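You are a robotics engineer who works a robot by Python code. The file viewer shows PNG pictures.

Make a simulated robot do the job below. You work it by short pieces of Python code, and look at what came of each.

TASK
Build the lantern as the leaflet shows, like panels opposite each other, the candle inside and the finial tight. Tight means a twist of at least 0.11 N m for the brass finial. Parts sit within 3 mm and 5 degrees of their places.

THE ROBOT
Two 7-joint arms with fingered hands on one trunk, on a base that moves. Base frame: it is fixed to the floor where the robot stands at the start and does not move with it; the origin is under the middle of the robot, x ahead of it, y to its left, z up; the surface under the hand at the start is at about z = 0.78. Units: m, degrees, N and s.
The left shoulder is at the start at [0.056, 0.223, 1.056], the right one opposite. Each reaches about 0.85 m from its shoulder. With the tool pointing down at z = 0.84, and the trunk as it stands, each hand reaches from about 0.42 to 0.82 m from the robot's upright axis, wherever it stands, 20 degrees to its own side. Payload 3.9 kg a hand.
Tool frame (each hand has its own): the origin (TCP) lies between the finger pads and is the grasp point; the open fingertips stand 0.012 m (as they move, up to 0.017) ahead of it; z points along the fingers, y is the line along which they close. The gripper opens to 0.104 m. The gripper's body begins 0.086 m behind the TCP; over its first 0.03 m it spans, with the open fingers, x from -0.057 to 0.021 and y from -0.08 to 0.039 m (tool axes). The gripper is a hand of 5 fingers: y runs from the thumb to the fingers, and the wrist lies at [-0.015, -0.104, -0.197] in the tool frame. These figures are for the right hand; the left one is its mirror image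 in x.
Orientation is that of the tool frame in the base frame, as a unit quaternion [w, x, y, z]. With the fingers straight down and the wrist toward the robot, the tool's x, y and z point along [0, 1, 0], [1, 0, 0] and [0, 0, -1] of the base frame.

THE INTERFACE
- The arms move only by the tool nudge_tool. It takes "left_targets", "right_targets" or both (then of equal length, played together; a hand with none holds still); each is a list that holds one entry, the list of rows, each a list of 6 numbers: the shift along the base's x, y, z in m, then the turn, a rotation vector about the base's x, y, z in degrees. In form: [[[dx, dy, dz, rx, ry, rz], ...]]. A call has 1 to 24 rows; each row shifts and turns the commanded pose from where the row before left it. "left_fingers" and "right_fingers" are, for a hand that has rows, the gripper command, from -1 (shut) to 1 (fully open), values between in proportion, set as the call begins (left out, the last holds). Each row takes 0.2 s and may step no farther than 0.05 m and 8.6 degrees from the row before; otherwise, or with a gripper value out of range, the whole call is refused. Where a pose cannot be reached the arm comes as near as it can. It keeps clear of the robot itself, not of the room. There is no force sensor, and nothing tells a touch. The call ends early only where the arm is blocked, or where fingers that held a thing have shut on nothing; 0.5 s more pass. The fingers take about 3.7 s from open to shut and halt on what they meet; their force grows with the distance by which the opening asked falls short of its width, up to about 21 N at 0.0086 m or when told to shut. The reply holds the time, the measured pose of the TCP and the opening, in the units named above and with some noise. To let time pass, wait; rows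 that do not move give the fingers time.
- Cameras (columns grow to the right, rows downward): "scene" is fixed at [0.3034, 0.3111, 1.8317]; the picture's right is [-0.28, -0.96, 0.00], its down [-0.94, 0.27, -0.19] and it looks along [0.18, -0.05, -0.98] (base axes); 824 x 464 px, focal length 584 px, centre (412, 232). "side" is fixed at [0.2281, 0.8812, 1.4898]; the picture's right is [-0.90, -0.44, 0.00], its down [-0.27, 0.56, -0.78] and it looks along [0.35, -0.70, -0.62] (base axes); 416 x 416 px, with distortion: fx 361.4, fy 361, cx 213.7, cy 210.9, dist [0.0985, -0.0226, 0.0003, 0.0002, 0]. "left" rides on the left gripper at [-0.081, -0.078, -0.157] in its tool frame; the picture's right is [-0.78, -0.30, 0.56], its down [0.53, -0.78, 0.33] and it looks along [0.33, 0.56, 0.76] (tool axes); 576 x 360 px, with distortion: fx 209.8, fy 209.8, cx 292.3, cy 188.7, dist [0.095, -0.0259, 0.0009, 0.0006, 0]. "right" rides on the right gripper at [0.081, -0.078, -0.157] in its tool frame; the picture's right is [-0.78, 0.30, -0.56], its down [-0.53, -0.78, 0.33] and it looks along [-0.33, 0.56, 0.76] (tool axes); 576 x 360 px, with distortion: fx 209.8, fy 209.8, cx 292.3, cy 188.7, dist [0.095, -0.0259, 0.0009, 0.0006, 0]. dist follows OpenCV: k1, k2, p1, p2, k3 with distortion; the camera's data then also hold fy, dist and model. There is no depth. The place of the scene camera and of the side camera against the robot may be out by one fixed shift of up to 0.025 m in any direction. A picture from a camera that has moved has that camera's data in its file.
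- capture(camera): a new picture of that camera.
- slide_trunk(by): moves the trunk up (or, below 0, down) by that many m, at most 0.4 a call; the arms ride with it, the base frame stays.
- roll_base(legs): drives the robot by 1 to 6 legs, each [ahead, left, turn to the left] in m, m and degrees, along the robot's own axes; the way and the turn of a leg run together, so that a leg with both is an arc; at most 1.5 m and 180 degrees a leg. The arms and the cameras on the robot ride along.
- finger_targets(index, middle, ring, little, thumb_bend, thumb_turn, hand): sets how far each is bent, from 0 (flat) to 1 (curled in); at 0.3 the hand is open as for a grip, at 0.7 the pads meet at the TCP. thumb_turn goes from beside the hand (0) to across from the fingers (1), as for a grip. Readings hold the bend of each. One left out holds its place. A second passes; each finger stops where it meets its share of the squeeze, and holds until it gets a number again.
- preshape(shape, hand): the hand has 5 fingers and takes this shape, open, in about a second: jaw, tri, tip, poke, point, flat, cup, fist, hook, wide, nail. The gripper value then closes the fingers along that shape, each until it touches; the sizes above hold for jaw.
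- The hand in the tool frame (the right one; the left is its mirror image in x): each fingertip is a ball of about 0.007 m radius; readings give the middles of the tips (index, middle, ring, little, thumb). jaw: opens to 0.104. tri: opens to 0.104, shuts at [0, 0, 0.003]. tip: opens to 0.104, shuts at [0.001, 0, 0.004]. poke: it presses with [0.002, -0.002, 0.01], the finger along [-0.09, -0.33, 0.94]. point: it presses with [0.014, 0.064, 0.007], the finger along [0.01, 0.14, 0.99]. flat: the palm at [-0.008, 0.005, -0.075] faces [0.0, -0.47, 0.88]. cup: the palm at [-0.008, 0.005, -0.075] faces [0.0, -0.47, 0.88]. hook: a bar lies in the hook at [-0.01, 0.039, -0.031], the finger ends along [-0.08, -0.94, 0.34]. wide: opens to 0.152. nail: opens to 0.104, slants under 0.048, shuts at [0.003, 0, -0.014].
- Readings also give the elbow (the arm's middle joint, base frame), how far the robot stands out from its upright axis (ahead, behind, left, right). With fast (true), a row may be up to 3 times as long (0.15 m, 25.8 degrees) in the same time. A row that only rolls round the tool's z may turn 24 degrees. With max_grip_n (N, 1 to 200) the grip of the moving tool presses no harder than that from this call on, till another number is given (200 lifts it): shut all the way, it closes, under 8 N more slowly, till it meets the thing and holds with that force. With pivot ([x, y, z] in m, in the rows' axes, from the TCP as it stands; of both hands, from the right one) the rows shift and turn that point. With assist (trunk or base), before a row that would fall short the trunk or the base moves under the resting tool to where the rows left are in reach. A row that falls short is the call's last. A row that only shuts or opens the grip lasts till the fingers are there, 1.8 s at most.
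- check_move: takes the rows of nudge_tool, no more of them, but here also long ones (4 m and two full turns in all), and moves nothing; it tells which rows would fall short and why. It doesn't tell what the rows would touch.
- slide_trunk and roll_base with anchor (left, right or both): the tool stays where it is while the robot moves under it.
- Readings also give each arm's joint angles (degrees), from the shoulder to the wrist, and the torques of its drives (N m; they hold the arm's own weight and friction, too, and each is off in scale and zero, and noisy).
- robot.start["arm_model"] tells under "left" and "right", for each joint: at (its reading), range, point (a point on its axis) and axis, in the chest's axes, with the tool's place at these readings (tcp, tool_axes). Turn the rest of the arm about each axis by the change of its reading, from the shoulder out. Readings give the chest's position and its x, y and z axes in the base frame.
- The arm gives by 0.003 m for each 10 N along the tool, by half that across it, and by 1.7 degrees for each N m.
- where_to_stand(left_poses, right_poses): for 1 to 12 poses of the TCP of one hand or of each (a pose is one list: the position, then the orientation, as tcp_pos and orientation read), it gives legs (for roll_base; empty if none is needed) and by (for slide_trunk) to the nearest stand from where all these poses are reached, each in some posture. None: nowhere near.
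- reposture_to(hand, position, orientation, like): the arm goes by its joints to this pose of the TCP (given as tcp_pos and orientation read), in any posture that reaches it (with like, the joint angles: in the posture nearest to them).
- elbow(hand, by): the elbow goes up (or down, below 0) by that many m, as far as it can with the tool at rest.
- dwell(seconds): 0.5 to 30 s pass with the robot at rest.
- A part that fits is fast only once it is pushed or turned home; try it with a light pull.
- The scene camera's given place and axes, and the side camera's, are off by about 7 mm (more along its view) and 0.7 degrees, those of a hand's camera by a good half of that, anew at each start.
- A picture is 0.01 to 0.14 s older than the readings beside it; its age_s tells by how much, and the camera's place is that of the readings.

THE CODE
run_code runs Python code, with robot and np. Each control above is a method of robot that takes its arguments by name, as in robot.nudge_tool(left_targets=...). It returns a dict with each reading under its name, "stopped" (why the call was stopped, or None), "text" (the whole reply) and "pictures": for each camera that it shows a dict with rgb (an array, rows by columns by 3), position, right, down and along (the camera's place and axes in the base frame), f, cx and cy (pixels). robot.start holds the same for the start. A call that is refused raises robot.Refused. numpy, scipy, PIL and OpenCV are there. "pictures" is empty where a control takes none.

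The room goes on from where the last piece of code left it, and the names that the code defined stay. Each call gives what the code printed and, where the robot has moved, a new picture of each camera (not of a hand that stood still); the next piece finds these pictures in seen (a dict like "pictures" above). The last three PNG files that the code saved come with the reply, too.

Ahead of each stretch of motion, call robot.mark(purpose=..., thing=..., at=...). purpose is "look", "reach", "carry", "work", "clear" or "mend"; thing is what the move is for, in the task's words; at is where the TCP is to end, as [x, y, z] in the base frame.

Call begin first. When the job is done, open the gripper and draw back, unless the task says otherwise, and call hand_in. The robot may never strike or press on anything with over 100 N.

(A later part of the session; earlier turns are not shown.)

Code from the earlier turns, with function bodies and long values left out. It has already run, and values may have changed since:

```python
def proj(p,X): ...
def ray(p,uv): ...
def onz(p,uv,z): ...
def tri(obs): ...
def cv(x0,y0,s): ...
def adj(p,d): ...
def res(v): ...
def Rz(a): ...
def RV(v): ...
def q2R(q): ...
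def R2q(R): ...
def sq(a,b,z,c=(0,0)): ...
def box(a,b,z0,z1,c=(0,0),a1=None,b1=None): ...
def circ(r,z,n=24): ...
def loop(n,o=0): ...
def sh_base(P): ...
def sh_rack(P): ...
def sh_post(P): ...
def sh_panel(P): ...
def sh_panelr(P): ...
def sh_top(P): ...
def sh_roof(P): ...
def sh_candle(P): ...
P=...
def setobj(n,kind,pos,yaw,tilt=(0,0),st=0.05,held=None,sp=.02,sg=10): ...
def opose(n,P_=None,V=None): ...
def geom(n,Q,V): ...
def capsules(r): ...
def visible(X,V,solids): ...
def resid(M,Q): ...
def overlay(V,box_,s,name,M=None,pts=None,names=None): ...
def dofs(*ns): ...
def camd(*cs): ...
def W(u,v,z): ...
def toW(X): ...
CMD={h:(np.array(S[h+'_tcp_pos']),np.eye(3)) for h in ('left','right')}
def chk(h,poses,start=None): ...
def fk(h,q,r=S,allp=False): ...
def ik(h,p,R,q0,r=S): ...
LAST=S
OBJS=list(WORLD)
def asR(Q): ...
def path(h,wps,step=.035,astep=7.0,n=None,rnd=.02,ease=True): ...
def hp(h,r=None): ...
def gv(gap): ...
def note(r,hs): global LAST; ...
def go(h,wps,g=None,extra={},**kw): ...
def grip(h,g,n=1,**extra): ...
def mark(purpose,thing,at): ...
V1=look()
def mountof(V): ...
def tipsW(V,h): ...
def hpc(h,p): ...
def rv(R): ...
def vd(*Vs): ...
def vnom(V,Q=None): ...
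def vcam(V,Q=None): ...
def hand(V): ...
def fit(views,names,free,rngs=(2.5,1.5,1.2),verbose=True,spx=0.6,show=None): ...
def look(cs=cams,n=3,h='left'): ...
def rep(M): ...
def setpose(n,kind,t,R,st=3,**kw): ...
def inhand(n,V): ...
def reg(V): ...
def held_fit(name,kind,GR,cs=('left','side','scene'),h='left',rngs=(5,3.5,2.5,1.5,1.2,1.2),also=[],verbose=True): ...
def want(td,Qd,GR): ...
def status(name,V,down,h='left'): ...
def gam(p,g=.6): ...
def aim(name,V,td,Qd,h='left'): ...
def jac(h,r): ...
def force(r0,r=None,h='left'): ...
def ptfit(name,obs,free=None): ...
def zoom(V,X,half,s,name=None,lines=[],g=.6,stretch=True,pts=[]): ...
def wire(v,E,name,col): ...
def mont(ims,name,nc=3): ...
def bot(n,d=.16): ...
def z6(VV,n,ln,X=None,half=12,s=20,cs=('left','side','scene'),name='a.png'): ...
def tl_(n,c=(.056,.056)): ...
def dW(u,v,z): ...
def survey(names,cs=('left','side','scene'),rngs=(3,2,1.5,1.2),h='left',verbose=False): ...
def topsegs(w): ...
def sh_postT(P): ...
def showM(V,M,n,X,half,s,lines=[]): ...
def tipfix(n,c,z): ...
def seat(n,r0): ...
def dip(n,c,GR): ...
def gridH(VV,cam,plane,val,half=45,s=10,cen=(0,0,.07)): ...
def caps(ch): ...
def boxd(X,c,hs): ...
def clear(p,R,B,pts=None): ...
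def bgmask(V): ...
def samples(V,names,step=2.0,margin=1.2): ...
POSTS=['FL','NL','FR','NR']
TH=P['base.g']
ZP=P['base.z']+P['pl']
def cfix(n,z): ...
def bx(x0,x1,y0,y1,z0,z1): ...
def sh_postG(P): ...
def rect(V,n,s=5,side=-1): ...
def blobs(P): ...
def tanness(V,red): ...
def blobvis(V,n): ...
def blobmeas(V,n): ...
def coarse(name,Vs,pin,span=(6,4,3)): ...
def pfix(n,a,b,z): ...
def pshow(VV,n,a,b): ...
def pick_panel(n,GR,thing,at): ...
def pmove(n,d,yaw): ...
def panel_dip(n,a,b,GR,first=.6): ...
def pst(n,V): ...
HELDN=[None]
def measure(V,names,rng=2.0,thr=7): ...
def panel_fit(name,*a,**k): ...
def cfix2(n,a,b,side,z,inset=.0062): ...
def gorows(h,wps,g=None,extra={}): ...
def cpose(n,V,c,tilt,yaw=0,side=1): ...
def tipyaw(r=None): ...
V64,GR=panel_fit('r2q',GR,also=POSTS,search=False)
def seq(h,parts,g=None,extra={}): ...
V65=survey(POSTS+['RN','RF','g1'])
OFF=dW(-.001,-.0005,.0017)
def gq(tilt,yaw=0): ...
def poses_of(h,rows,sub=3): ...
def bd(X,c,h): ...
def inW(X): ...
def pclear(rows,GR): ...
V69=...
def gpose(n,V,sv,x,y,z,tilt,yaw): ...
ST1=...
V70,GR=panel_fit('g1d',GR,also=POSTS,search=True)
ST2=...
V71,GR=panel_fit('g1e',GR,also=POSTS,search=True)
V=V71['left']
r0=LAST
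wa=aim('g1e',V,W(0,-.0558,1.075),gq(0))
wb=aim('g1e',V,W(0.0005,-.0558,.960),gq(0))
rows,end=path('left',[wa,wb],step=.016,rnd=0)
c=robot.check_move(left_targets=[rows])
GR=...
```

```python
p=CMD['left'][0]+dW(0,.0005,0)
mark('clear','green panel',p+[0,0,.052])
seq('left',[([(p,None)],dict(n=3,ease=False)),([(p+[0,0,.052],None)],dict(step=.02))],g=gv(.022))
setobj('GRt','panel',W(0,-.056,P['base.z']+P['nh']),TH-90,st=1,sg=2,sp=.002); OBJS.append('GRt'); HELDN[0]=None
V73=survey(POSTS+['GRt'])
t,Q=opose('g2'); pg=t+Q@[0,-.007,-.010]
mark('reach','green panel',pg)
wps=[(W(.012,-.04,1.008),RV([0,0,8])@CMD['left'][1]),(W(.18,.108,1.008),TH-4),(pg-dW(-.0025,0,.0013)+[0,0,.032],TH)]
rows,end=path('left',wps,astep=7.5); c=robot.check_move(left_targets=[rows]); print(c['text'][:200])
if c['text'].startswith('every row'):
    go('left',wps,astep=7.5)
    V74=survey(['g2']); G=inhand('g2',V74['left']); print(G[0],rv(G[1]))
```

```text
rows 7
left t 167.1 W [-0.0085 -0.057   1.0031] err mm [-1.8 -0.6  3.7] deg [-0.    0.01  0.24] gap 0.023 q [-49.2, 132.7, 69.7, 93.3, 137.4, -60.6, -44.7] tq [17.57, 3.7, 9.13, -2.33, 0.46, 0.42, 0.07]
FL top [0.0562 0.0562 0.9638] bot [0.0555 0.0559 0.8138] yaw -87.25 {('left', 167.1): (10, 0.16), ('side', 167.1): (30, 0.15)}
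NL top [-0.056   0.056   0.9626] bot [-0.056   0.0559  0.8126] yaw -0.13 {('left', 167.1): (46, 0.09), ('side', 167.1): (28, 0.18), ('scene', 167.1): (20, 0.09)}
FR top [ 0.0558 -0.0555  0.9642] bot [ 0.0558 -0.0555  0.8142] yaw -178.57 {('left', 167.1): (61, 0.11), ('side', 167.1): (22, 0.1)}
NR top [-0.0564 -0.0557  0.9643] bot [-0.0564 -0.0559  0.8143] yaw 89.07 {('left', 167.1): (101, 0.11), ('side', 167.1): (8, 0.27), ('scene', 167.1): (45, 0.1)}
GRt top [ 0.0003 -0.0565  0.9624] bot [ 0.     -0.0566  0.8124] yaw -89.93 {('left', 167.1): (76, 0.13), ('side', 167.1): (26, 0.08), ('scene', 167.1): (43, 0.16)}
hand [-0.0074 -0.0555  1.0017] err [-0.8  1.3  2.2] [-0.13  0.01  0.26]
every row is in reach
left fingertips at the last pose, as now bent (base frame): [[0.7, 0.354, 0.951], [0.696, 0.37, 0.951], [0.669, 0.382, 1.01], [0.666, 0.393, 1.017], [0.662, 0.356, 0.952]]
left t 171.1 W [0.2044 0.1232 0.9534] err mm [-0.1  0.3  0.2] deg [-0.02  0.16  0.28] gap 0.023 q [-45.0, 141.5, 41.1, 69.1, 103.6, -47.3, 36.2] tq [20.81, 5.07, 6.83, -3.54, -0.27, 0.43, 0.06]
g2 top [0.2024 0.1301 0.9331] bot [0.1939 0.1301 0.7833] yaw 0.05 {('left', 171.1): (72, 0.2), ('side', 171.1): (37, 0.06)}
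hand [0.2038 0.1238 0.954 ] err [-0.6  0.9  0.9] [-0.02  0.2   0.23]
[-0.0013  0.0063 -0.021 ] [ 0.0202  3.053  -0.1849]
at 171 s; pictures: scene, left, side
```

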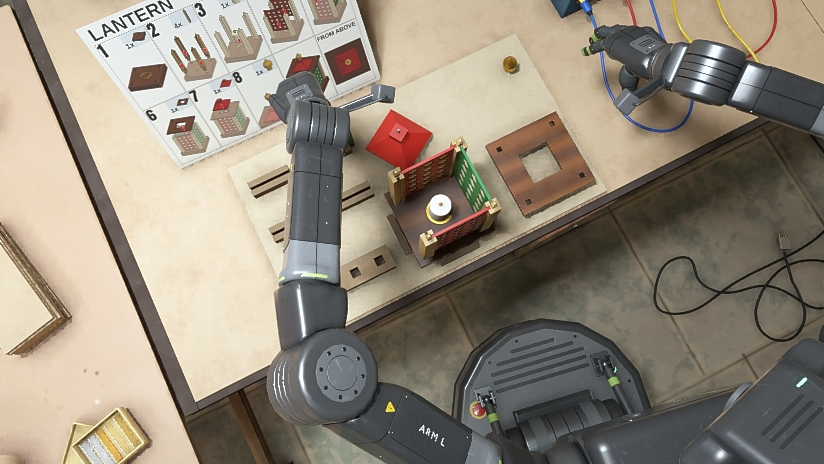

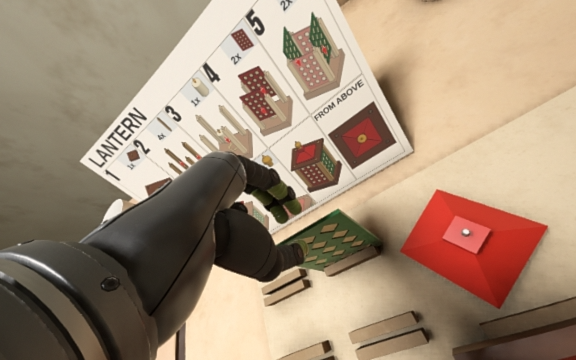

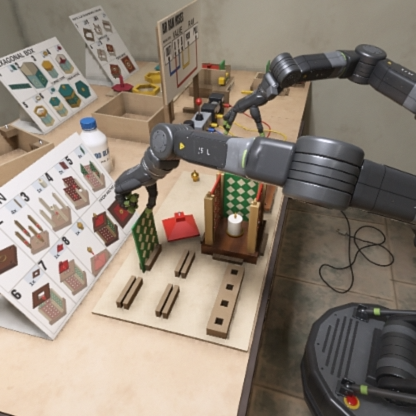

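```python
go('left',[(CMD['left'][0]+dW(-.0012,-.0003,-.0312),None)],step=.016)
V75=survey(['g2']); GR=inhand('g2',V75['left']); print(GR[0],rv(GR[1]))
if abs(GR[0][0])<.0013:
    grip('left',-1,n=1,max_grip_n=8)
    if LAST['left_finger_gap']>.004: grip('left',-1,n=1)
    OBJS.remove('g2'); mark('carry','green panel',W(-.007,.056,.9515))
    p=CMD['left'][0].copy(); r0=LAST
    go('left',[(p+dW(.0008,0,.02),None),(p+dW(.0015,0,.05),None)],step=.016,rnd=0); force(r0); print(np.array(LAST['left_fingertips'])[[0,1,4]].tolist())
    V76,GR=panel_fit('g2b',(np.r_[.0002,GR[0][1:]],RV([0,3.5,0])))
```

```text
left t 171.9 W [0.2008 0.1232 0.9241] err mm [-2.4  0.2  2.1] deg [-0.02  0.16  0.21] gap 0.023 q [-46.8, 141.1, 39.5, 71.3, 101.1, -43.8, 39.3] tq [20.84, 4.18, 6.82, -3.58, -0.28, 0.52, 0.05]
g2 top [0.2026 0.13   0.9328] bot [0.1938 0.13   0.7831] yaw 0.02 {('left', 171.9): (74, 0.12), ('side', 171.9): (30, 0.06)}
hand [0.2022 0.1231 0.9242] err [-0.9  0.5  2.2] [0.08 0.2  0.16]
[0.0004 0.0068 0.0086] [-0.0762  3.1652 -0.1422]
left t 173.7 W [0.2006 0.1235 0.9239] err mm [-2.7  0.4  1.9] deg [-0.02  0.16  0.21] gap 0.0003 q [-46.8, 141.1, 39.5, 71.3, 101.1, -43.8, 39.4] tq [21.04, 4.06, 7.11, -3.76, -0.19, 0.51, 0.06]
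[0.7, 0.7, 0.98, 0.99, 0.69, 1.0] [[-0.0087, 0.0064, 0.0037], [0.0084, 0.0061, 0.004], [0.0249, -0.0075, -0.0604], [0.0365, -0.0073, -0.0654], [-0.0001, -0.0094, 0.0033]]
left t 175.1 W [0.2051 0.1218 0.9725] err mm [ 0.6 -0.7  0.5] deg [-0.02  0.16  0.21] gap 0.0 q [-43.9, 142.0, 42.1, 67.6, 104.9, -49.6, 34.5] tq [20.64, 4.34, 7.16, -3.93, -0.2, 0.45, -0.01]
 force [ 0.6 -0.2 -0.1] torque [ 0.07  0.18 -0.04]
[[-0.009, 0.0062, 0.0039], [0.0079, 0.0043, 0.0049], [-0.0001, -0.0094, 0.0033]]
 coarse [0.  0.4 2. ]
n 1868 med|e| 0.125
g2b x=679.48(0.27) y=365.68(0.28) z=982.31(0.30) a=-0.04(0.16) b=3.96(0.11) g=13.14(0.18)
{('left', 175.1): (18, 0.09), ('side', 175.1): (24, 0.06)}
{('left', 175.1): (83, 0.18)}
 in hand [-0.0003  0.0066  0.0091] [-0.07  3.77  2.19] | top [0.204  0.1288 0.9823] corners [0.1917 0.1782 0.8346] [0.1959 0.0783 0.8347] | hand err [-0.4 -0.4  1.2] [-0.05  0.19  0.2 ]
at 175 s; pictures: scene, left, side
```

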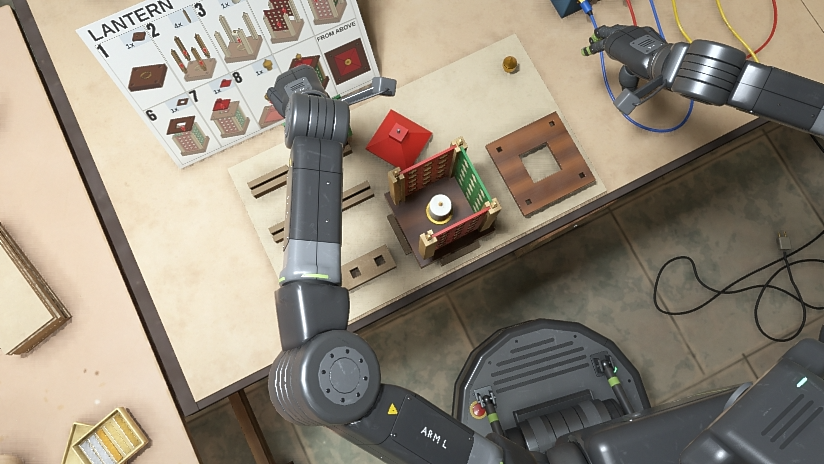

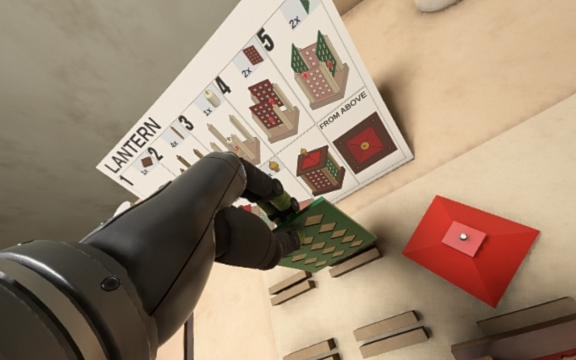

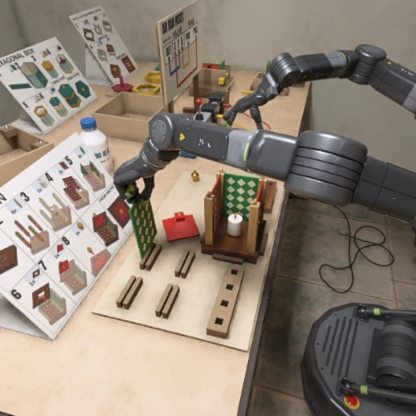

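```python
Qd=gq(-3.5); td=W(.0485,.0565,ZP+.013)-Qd@[0,.05,-P['nh']]; p1,R1=want(td,Qd,GR); p1=p1-OFF; print(toW(p1),rv(Rz(TH-90).T@R1))
Rm=RV(rv(R1@CMD['left'][1].T)*.6)@CMD['left'][1]
wps=[(W(.135,.118,1.132),Rm),(np.r_[p1[:2],1.136],R1),(p1,R1)]
rows,end=path('left',wps,astep=7.5); print(len(rows)); c=robot.check_move(left_targets=[rows]); print(c['text'][:100])
cl=pclear(rows,GR); print(cl)
if cl[:-5].min()>8 and c['text'].startswith('every row'):
    go('left',wps,astep=7.5); print(np.array(LAST['left_fingertips'])[[0,1,4]].tolist())
    V77,GR=panel_fit('g2c',GR,also=POSTS,search=True)
    d1=cfix2('g2c','FL','NL',1,0); d2=cfix2('g2c','FL','NL',-1,0); pshow(V77,'g2c','FL','NL')
```

```text
[0.0015 0.0564 1.1167] [-3.4314 -3.8379 -2.0742]
14
every row is in reach
left fingertips at the last pose, as now bent (base frame): [[0.485, 0.249, 1.
[128. 126. 123. 118. 113. 108. 103.  99.  94.  89.  84.  80.  75.  71.  66.  62.  58.  54.  50.  47.  45.  43.  43.  43.  37.  32.  30.  28.  29.
  29.  29.  29.  27.  25.  22.  19.  15.  11.   8.   4.   1.   2.]
left t 178.3 W [0.0003 0.057  1.1189] err mm [-1.2  0.4  2.2] deg [ 0.03 -0.07  0.17] gap 0.0 q [-42.4, 129.3, 75.4, 72.7, 144.2, -90.0, -50.5] tq [16.56, 5.63, 8.1, -2.22, 0.67, 0.3, -0.04]
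[[-0.009, 0.0062, 0.0039], [0.0079, 0.0043, 0.0049], [-0.0001, -0.0094, 0.0033]]
 coarse [1.5 0.4 0. ]
n 1774 med|e| 0.135
g2c x=500.20(0.40) y=258.75(0.43) z=1125.51(0.39) a=-3.22(0.22) b=1.04(0.12) g=-79.01(0.21)
{('left', 178.3): (18, 0.13), ('side', 178.3): (24, 0.12)}
{('left', 178.3): (80, 0.18)}
 in hand [0.0007 0.007  0.0079] [0.19 4.81 2.29] | top [0.0079 0.0572 1.1255] corners [0.0495 0.0601 0.975 ] [-0.0503  0.0596  0.9806] | hand err [-1.   1.2  1.2] [ 0.   -0.01  0.16]
   FL [0.0559 0.0558 0.9635]
   NL [-0.0563  0.056   0.9637]
   FR [ 0.056  -0.0557  0.9646]
   NR [-0.0563 -0.0555  0.9646]
 corner +1: across 4.32 along 0.18, height 11.64
 corner -1: across 3.63 along 0.23, height 17.26
at 178 s; pictures: scene, left, side, a.png
```

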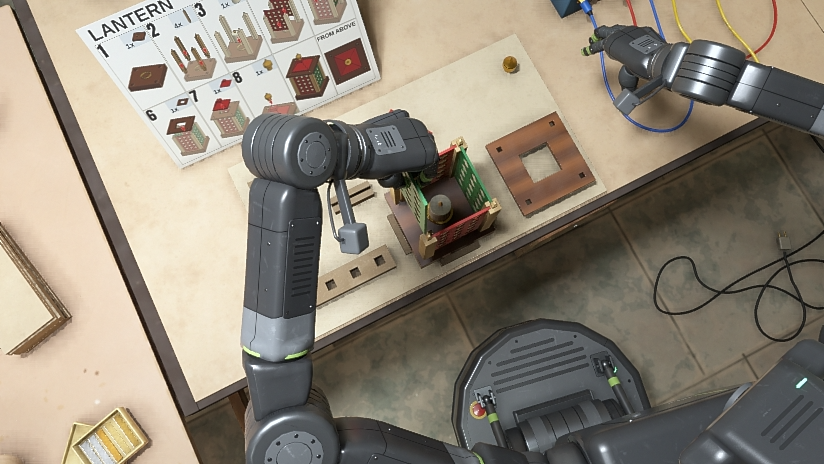

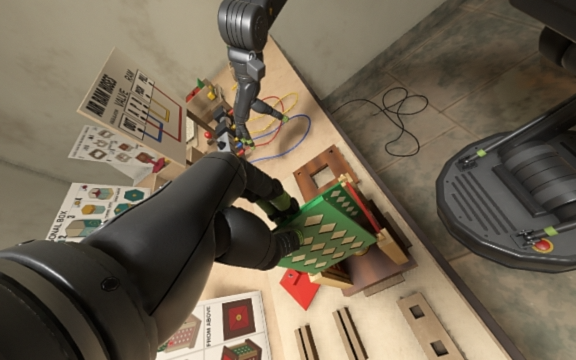

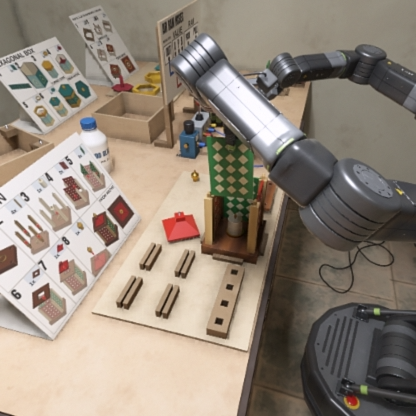

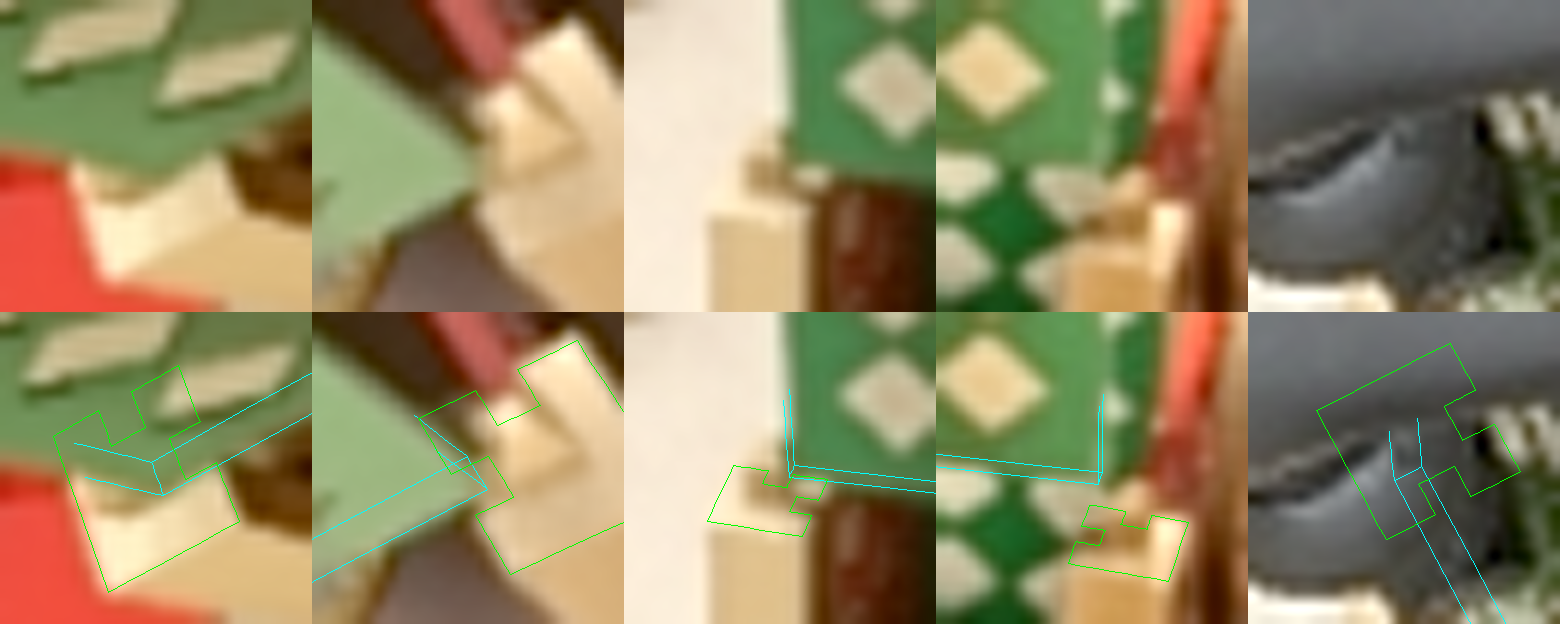

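```python
print([j['range'] for j in robot.start['arm_model']['left']['joints']] if 'joints' in robot.start['arm_model']['left'] else robot.start['arm_model']['left'].keys())
V=V77['left']; r0=LAST
gorows('left',[gpose('g2c',V,.056,*s[:5])+(s[5],) for s in ST1]); force(r0); print(np.array(LAST['left_fingertips'])[[0,1,4]].tolist())
V78,GR=panel_fit('g2d',GR,also=POSTS,search=True)
d1=cfix2('g2d','FL','NL',1,0); d2=cfix2('g2d','FL','NL',-1,0); pshow(V78,'g2d','FL','NL')
```

```text
dict_keys(['at', 'range', 'point', 'axis', 'slides', 'tcp', 'tool_axes'])
left t 180.8 W [0.0057 0.0547 1.1029] err mm [-0.1 -0.3  0.6] deg [ 0.21  0.08 -0.09] gap 0.0012 q [-44.1, 129.0, 74.9, 72.8, 144.9, -88.9, -51.9] tq [16.52, 4.7, 8.04, -1.57, 0.6, 0.41, -0.04]
 force [-1.6  0.2 -1.4] torque [-0.21 -0.33  0.27]
[[-0.0091, 0.0071, 0.0023], [0.0079, 0.0043, 0.0049], [-0.0001, -0.0094, 0.0033]]
 coarse [-1.5 -0.4  0. ]
n 1869 med|e| 0.133
g2d x=505.06(0.29) y=258.28(0.43) z=1112.08(0.41) a=-5.47(0.13) b=0.22(0.12) g=-78.82(0.21)
{('left', 180.8): (20, 0.08), ('side', 180.8): (22, 0.05)}
{('left', 180.8): (76, 0.14)}
 in hand [0.0007 0.0071 0.0084] [-1.17  4.8   2.93] | top [0.0126 0.0558 1.1121] corners [0.0483 0.0567 0.96  ] [-0.0513  0.0559  0.9695] | hand err [-1.   1.1  1.9] [ 0.16  0.09 -0.01]
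   FL [0.0558 0.0563 0.9638]
   NL [-0.0565  0.0561  0.9645]
   FR [ 0.0558 -0.0555  0.9651]
   NR [-0.0563 -0.0555  0.9644]
 corner +1: across 0.40 along 1.39, height -3.33
 corner -1: across -0.15 along 1.01, height 6.20
at 181 s; pictures: scene, left, side, a.png
```

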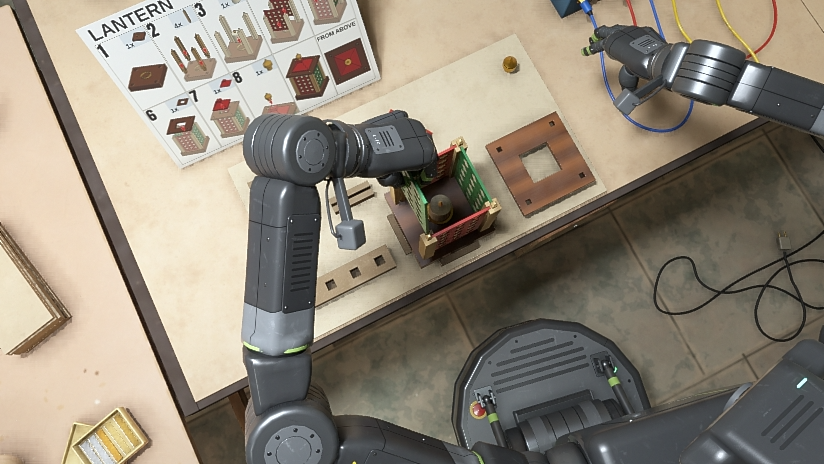

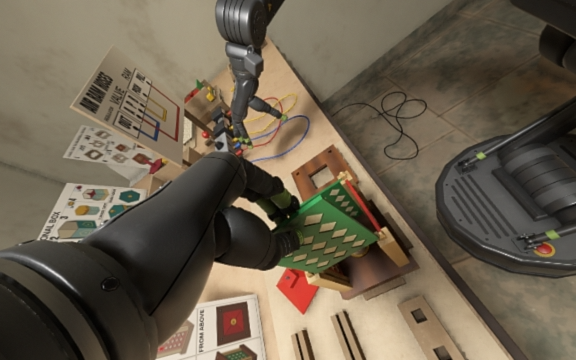

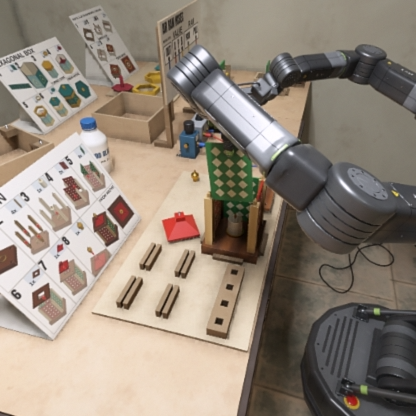

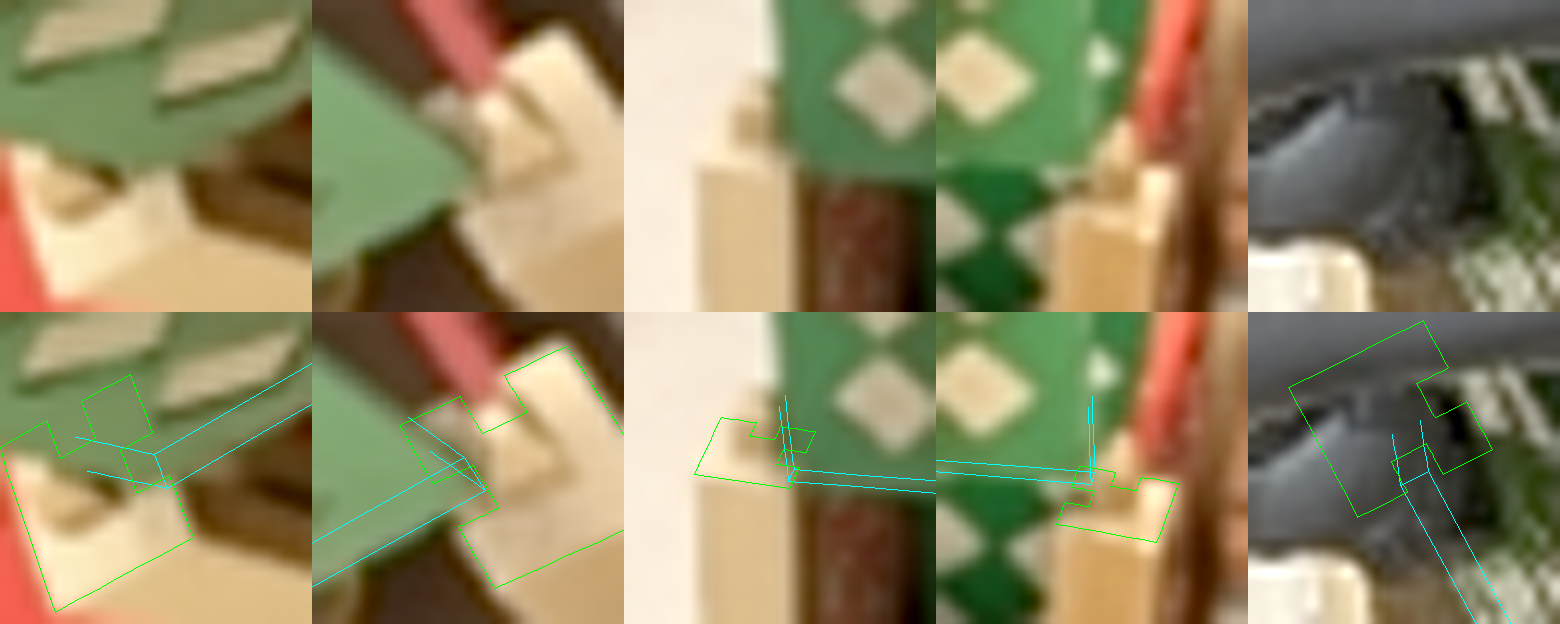

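```python
ST2=[(0,.0555,-.0045,-4.2,0,2),(0,.0555,-.007,-1.5,0,2),(0,.051,-.008,-1,-.7,1),(0,.0495,-.011,-.5,.8,2),(0,.0495,-.015,0,0,2)]
V=V78['left']; r0=LAST
gorows('left',[gpose('g2d',V,.056,*s[:5])+(s[5],) for s in ST2]); force(r0); print(np.array(LAST['left_fingertips'])[[0,1,4]].tolist())
V79,GR=panel_fit('g2e',GR,also=POSTS,search=True)
d1=cfix2('g2e','FL','NL',1,0); d2=cfix2('g2e','FL','NL',-1,0); pshow(V79,'g2e','FL','NL')
```

```text
left t 183.0 W [-0.0066  0.0547  1.0872] err mm [-0.1 -0.5  1.4] deg [-0.1  -0.12  0.11] gap 0.0022 q [-42.9, 123.6, 74.7, 82.8, 141.6, -82.2, -52.4] tq [15.14, 5.38, 8.63, -1.64, 0.54, 0.5, -0.03]
 force [ 1.2 -1.3 -0.4] torque [ 0.16  0.15 -0.08]
[[-0.0091, 0.0071, 0.0023], [0.0079, 0.0043, 0.0049], [-0.0006, -0.0092, 0.002]]
 coarse [ 1.5 -0.4  2. ]
n 1820 med|e| 0.14
g2e x=492.44(0.35) y=256.28(0.42) z=1096.78(0.41) a=0.77(0.18) b=-0.56(0.13) g=-76.72(0.22)
{('left', 183.0): (18, 0.07), ('side', 183.0): (24, 0.06)}
{('left', 183.0): (78, 0.19)}
 in hand [0.0003 0.0066 0.0089] [-0.37  4.6   5.23] | top [-0.0002  0.0562  1.0968] corners [0.0518 0.0571 0.9495] [-0.0481  0.0527  0.9481] | hand err [-0.2  0.8  1.9] [-0.14 -0.    0.2 ]
   FL [0.0575 0.0566 0.9637]
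   NL [-0.0589  0.056   0.9647]
   FR [ 0.0558 -0.0556  0.9652]
   NR [-0.0568 -0.0555  0.9641]
 corner +1: across 0.50 along -0.60, height -13.84
 corner -1: across -3.57 along -4.47, height -15.19
at 183 s; pictures: scene, left, side, a.png
```

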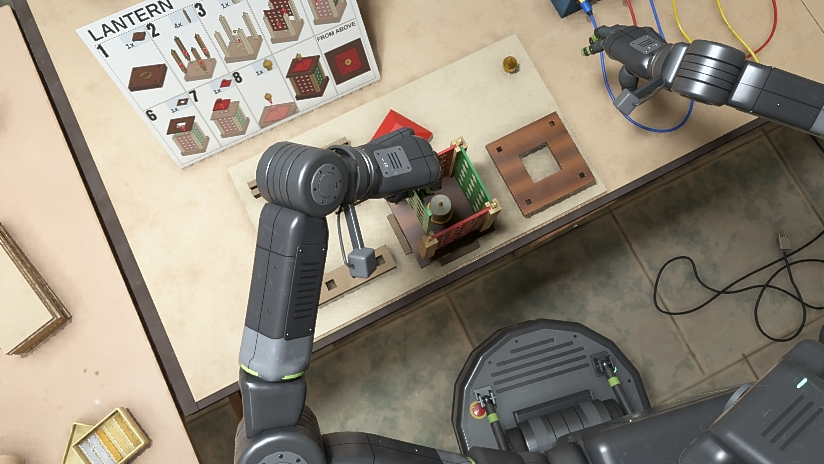

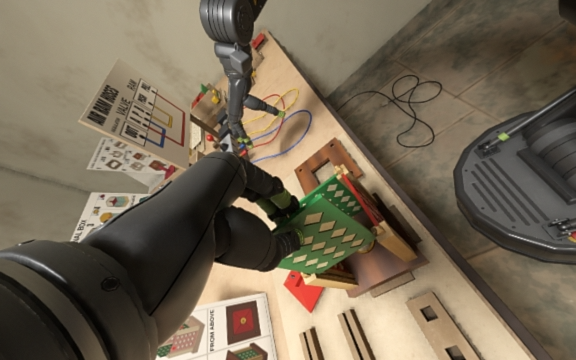

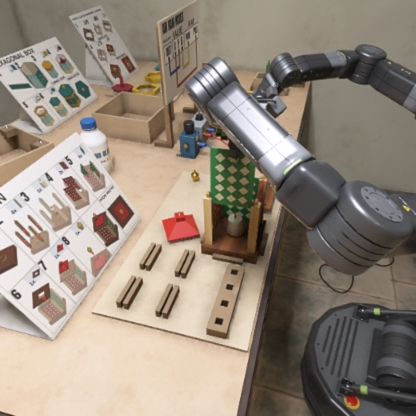

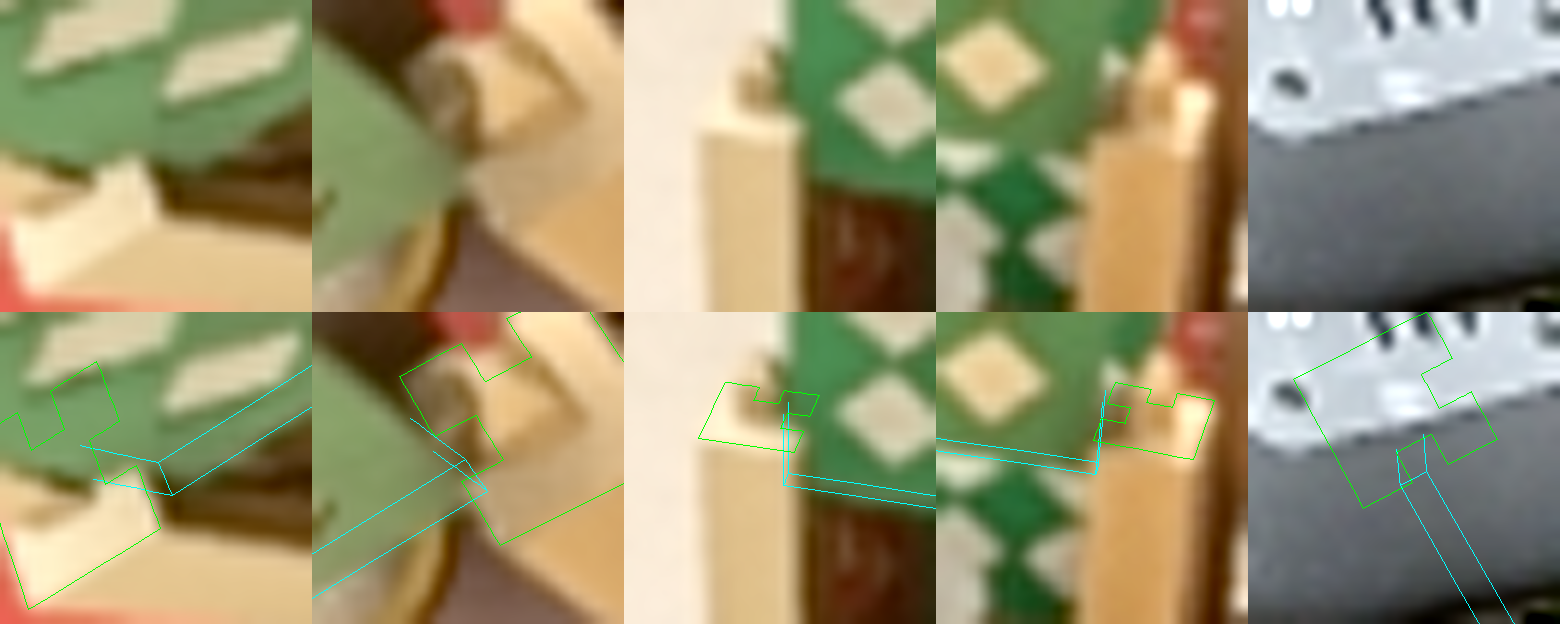

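```python
V=V79['left']; r0=LAST
ST3=[(-.0005,.0515,-.014,.5,-1.3,3),(0,.050,-.016,0,-.3,2)]
gorows('left',[gpose('g2e',V,.056,*s[:5])+(s[5],) for s in ST3]); force(r0); print(np.array(LAST['left_fingertips'])[[0,1,4]].tolist())
V80,GR=panel_fit('g2f',GR,also=POSTS,search=True)
d1=cfix2('g2f','FL','NL',1,0); d2=cfix2('g2f','FL','NL',-1,0); pshow(V80,'g2f','FL','NL')
```

```text
left t 184.3 W [-0.008   0.0561  1.0868] err mm [-1.7  0.1  2.4] deg [-0.07  0.18  0.03] gap 0.0014 q [-43.7, 124.9, 74.9, 80.7, 142.7, -85.0, -54.9] tq [16.48, 6.03, 8.3, -1.75, 0.68, 0.41, 0.07]
 force [-0.2 -0.3  1.6] torque [ 0.21  0.1  -0.  ]
[[-0.0091, 0.0071, 0.0023], [0.0079, 0.0043, 0.0049], [0.0002, -0.0085, 0.0034]]
 coarse [ 1.5 -0.8  0. ]
n 1858 med|e| 0.133
g2f x=492.34(0.40) y=257.21(0.44) z=1095.36(0.42) a=-0.01(0.22) b=-0.42(0.13) g=-79.76(0.23)
{('left', 184.3): (18, 0.09), ('side', 184.3): (24, 0.05)}
{('left', 184.3): (75, 0.18)}
 in hand [0.0003 0.0067 0.0084] [-0.21  4.03  5.18] | top [-0.0001  0.0572  1.0954] corners [0.0499 0.0556 0.9474] [-0.0501  0.0565  0.9474] | hand err [-0.4  1.8  2.5] [0.02 0.15 0.04]
   FL [0.0564 0.0559 0.9639]
   NL [-0.0563  0.0564  0.9642]
   FR [ 0.0558 -0.0556  0.9653]
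   NR [-0.0562 -0.0555  0.9643]
 corner +1: across -0.33 along 0.30, height -15.97
 corner -1: across 0.20 along 0.02, height -15.95
at 184 s; pictures: scene, side, a.png
```

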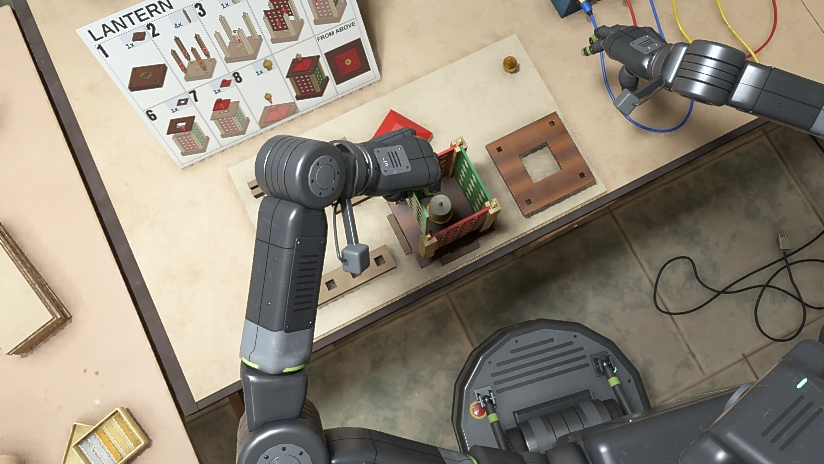

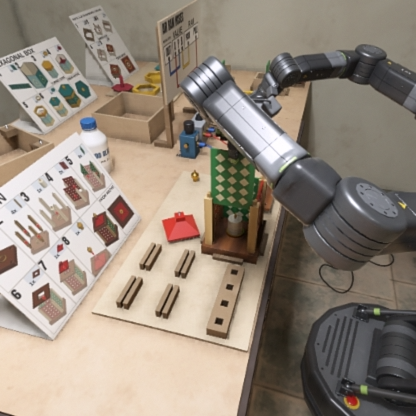

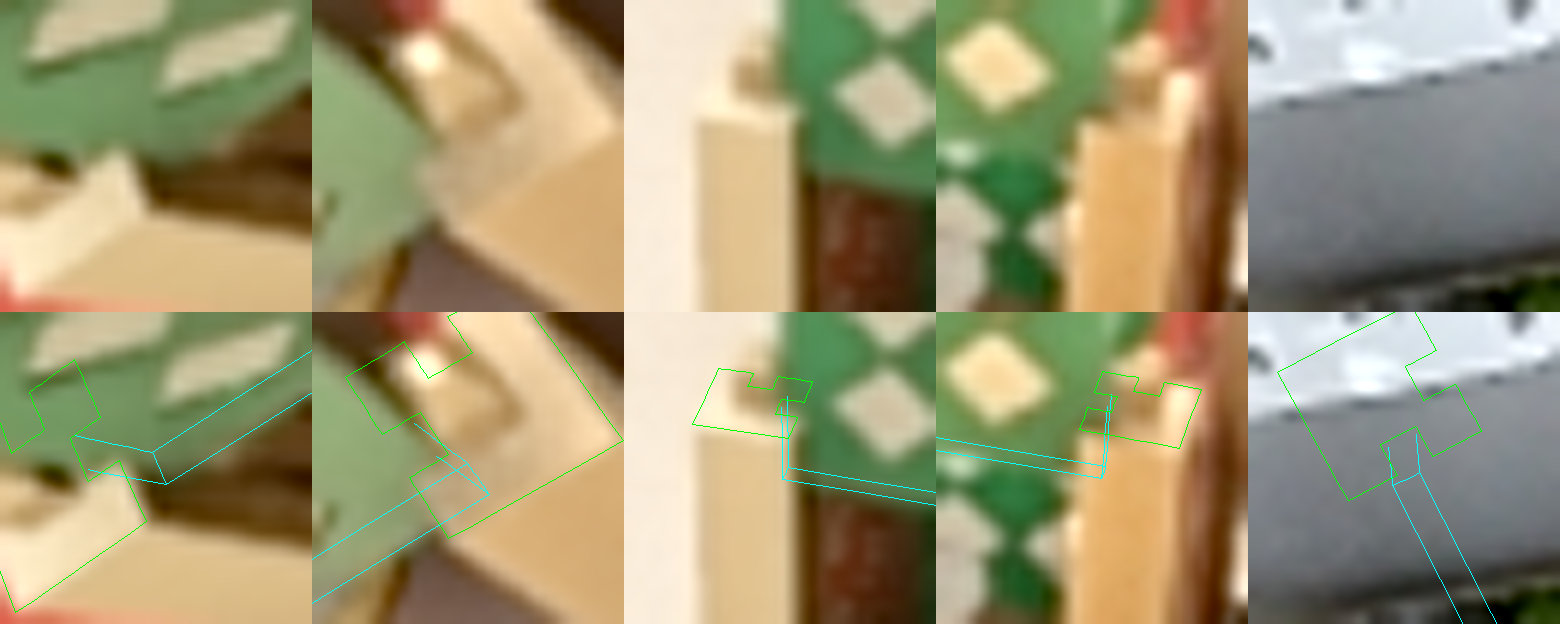

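```python
V=V80['left']; r0=LAST
wa=aim('g2f',V,W(0,.0562,1.075),gq(0)); wb=aim('g2f',V,W(0.0005,.0567,.9612),gq(0))
rows,end=path('left',[wa,wb],step=.016,rnd=0); c=robot.check_move(left_targets=[rows]); print(c['text'][:100])
if c['text'].startswith('every row'):
    go('left',[wa,wb],step=.016,rnd=0); force(r0); print(np.array(LAST['left_fingertips'])[[0,1,4]].tolist())
    V81,GR=panel_fit('g2g',GR,also=POSTS,search=False)
```

```text
every row is in reach
left fingertips at the last pose, as now bent (base frame): [[0.478, 0.246, 0.
left t 186.8 W [-0.0061  0.0562  0.9526] err mm [-0.6  0.9  2.3] deg [ 0.1  -0.07 -0.02] gap 0.0014 q [-52.5, 118.6, 67.1, 93.1, 138.1, -68.9, -61.7] tq [15.01, 4.18, 8.57, -1.45, 0.5, 0.11, -0.01]
 force [-2.   2.7 -1.2] torque [-0.36 -0.28  0.11]
[[-0.0091, 0.0071, 0.0023], [0.0079, 0.0043, 0.0049], [0.0002, -0.0085, 0.0034]]
n 1814 med|e| 0.109
g2g x=492.81(0.47) y=256.45(0.50) z=962.25(0.61) a=-0.00(0.24) b=-0.03(0.15) g=-79.42(0.30)
{('left', 186.8): (18, 0.05), ('side', 186.8): (18, 0.06)}
{('left', 186.8): (50, 0.14)}
 in hand [0.0001 0.0071 0.0091] [-0.43  4.    5.02] | top [0.0002 0.0563 0.9623] corners [0.0502 0.0561 0.8143] [-0.0498  0.0564  0.8143] | hand err [-1.   1.3  2.8] [ 0.   -0.07  0.03]
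   FL [0.0559 0.0563 0.9633]
   NL [-0.0564  0.0571  0.9647]
   FR [ 0.0558 -0.0555  0.9653]
   NR [-0.0562 -0.0556  0.9637]
at 187 s; pictures: scene, left, side
```

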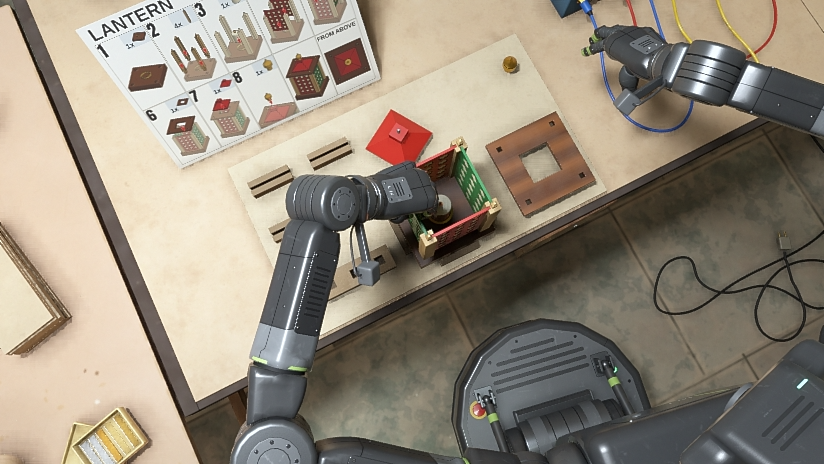

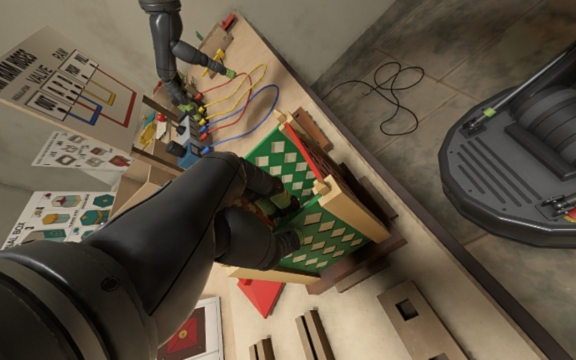

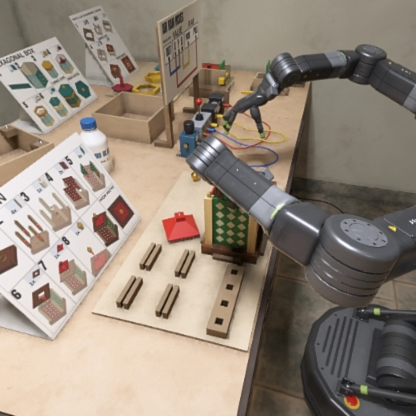

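```python
print(robot.start['right_tcp_pos'],toW(np.array(robot.start['right_tcp_pos'])),robot.start['right_orientation'],robot.start['left_tcp_pos'])
am=robot.start['arm_model']['left']; print(am['range']); T=np.array(am['tool_axes']); print('j7 axis in tool',T@np.array(am['axis'][6]),T.T@np.array(am['axis'][6]),'pt',T@(np.array(am['point'][6])-am['tcp']))
t,Q=opose('top')
mont([zoom(V64['left'],t,95,4),zoom(V1['right'],t,95,4),zoom(V65['side'],t,38,10),zoom(V79['left'],t,38,10)],'a.png',2)
```

```text
[0.4322, 0.0609, 1.1121] [-0.0958 -0.1245  1.1121] [0.0, 0.707, 0.707, -0.001] [0.2989, 0.3894, 1.059]
[[-66.0, 170.0], [-23.0, 147.0], [-147.0, 147.0], [2.0, 144.0], [-164.0, 164.0], [-115.0, 115.0], [-172.0, 172.0]]
j7 axis in tool [-0.0001 -0.6018 -0.7986] [ 0.1087 -0.7199 -0.6855] pt [ 0.015  -0.0713 -0.1533]
at 187 s; pictures: a.png
```

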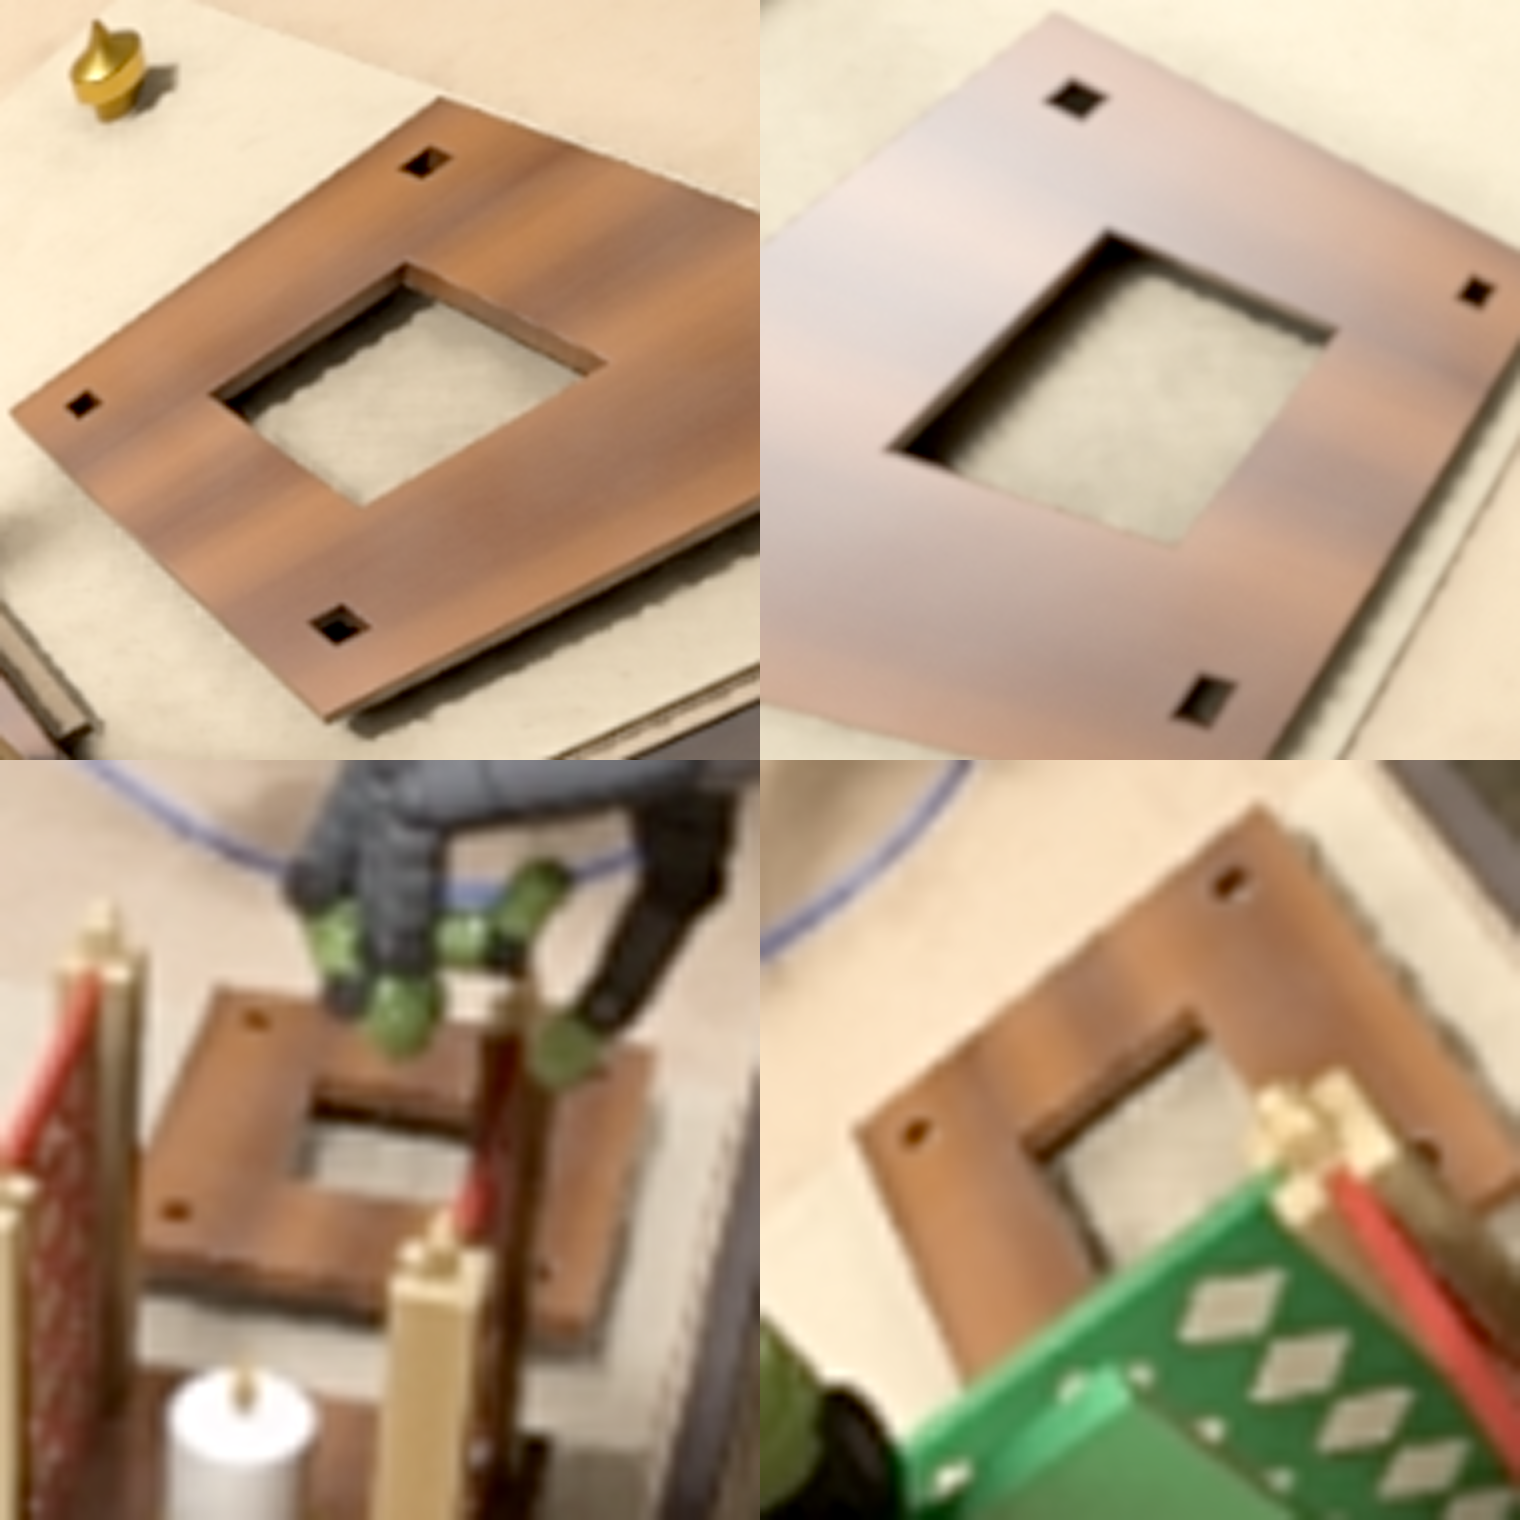

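```python
p=CMD['left'][0]
r=chk('left',[(p+[0,0,.055],CMD['left'][1]),(W(-.0525,-.21,1.0),TH),(W(-.0525,-.21,.84),TH),(W(-.0525,-.21,.80),TH),(W(-.0525,-.21,1.0),TH),(W(-.0525,0,1.0),TH),(W(-.0525,0,.965),TH)])
r=chk('right',[(W(-.0525,-.21,.84),TH),(W(-.0525,-.21,.80),TH),(W(-.0525,-.21,1.0),TH),(W(-.0525,0,1.0),TH),(W(-.0525,0,.965),TH)])
for h,q0 in (('left',[-30,134,52,134,70,-69,96]),('right',LAST['right_joint angles'])):
    q=np.array(q0,float)
    for X in [W(-.0525,-.21,.80),W(-.0525,-.21,1.0),W(-.0525,0,1.0),W(-.0525,0,.965)]:
        q,e=ik(h,X,Rz(TH),q,LAST); print(h,toW(X),np.round(q),round(e,1),'elbow',toW(fk(h,q,LAST,True)[2][3]))
```

```text
left hand would fall short: row 2, 3, 4, 5, 6 (row 2: joint 2 at its end (1 is at the shoulder); short by 0.068 m and 24.0 degrees; another posture of the arm reaches the last pose; with assist the robot looks for a place from which the rows are in reach)
left fingertips at the last pose, as now bent (base frame): [[0.459, 0.183, 0.963], [0.454, 0.2, 0.962], [0.442, 0.215, 1.032], [0.438, 0.226, 1.036], [0.442, 0.189, 0.963]]
every row is in reach
right fingertips at the last pose, as now bent (base frame): [[0.507, 0.206, 0.962], [0.512, 0.19, 0.961], [0.515, 0.173, 0.965], [0.516, 0.158, 0.984], [0.394, 0.179, 0.963]]
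left [-0.0525 -0.21    0.8   ] [-64. 145.  62. 122.  51. -54. 111.] 91.0 elbow [-0.1372  0.223   1.128 ]
left [-0.0525 -0.21    1.    ] [-59. 145.  90. 118.  73. -76.  95.] 71.8 elbow [-0.1461  0.2227  1.1588]
left [-0.0525 -0.      1.    ] [-52. 127.  87. 126.  79. -92.  82.] 0.0 elbow [-0.2022  0.312   1.1578]
left [-0.0525 -0.      0.965 ] [-56. 126.  85. 129.  74. -89.  85.] 0.0 elbow [-0.1987  0.3145  1.1434]
right [-0.0525 -0.21    0.8   ] [  96.   26.  -98.  113. -133.   77.  -96.] 0.0 elbow [-0.2421 -0.513   1.0374]
right [-0.0525 -0.21    1.    ] [ 114.   25.  -81.  108. -108.   90. -108.] 0.0 elbow [-0.2499 -0.5072  1.1376]
right [-0.0525 -0.      1.    ] [ 118.  -11.  -83.   82. -109.   91.  -98.] 0.0 elbow [-0.2072 -0.3116  1.1609]
right [-0.0525 -0.      0.965 ] [ 115.  -11.  -86.   84. -112.   89.  -95.] 0.0 elbow [-0.2018 -0.3141  1.1438]
at 187 s; pictures: scene, side
```

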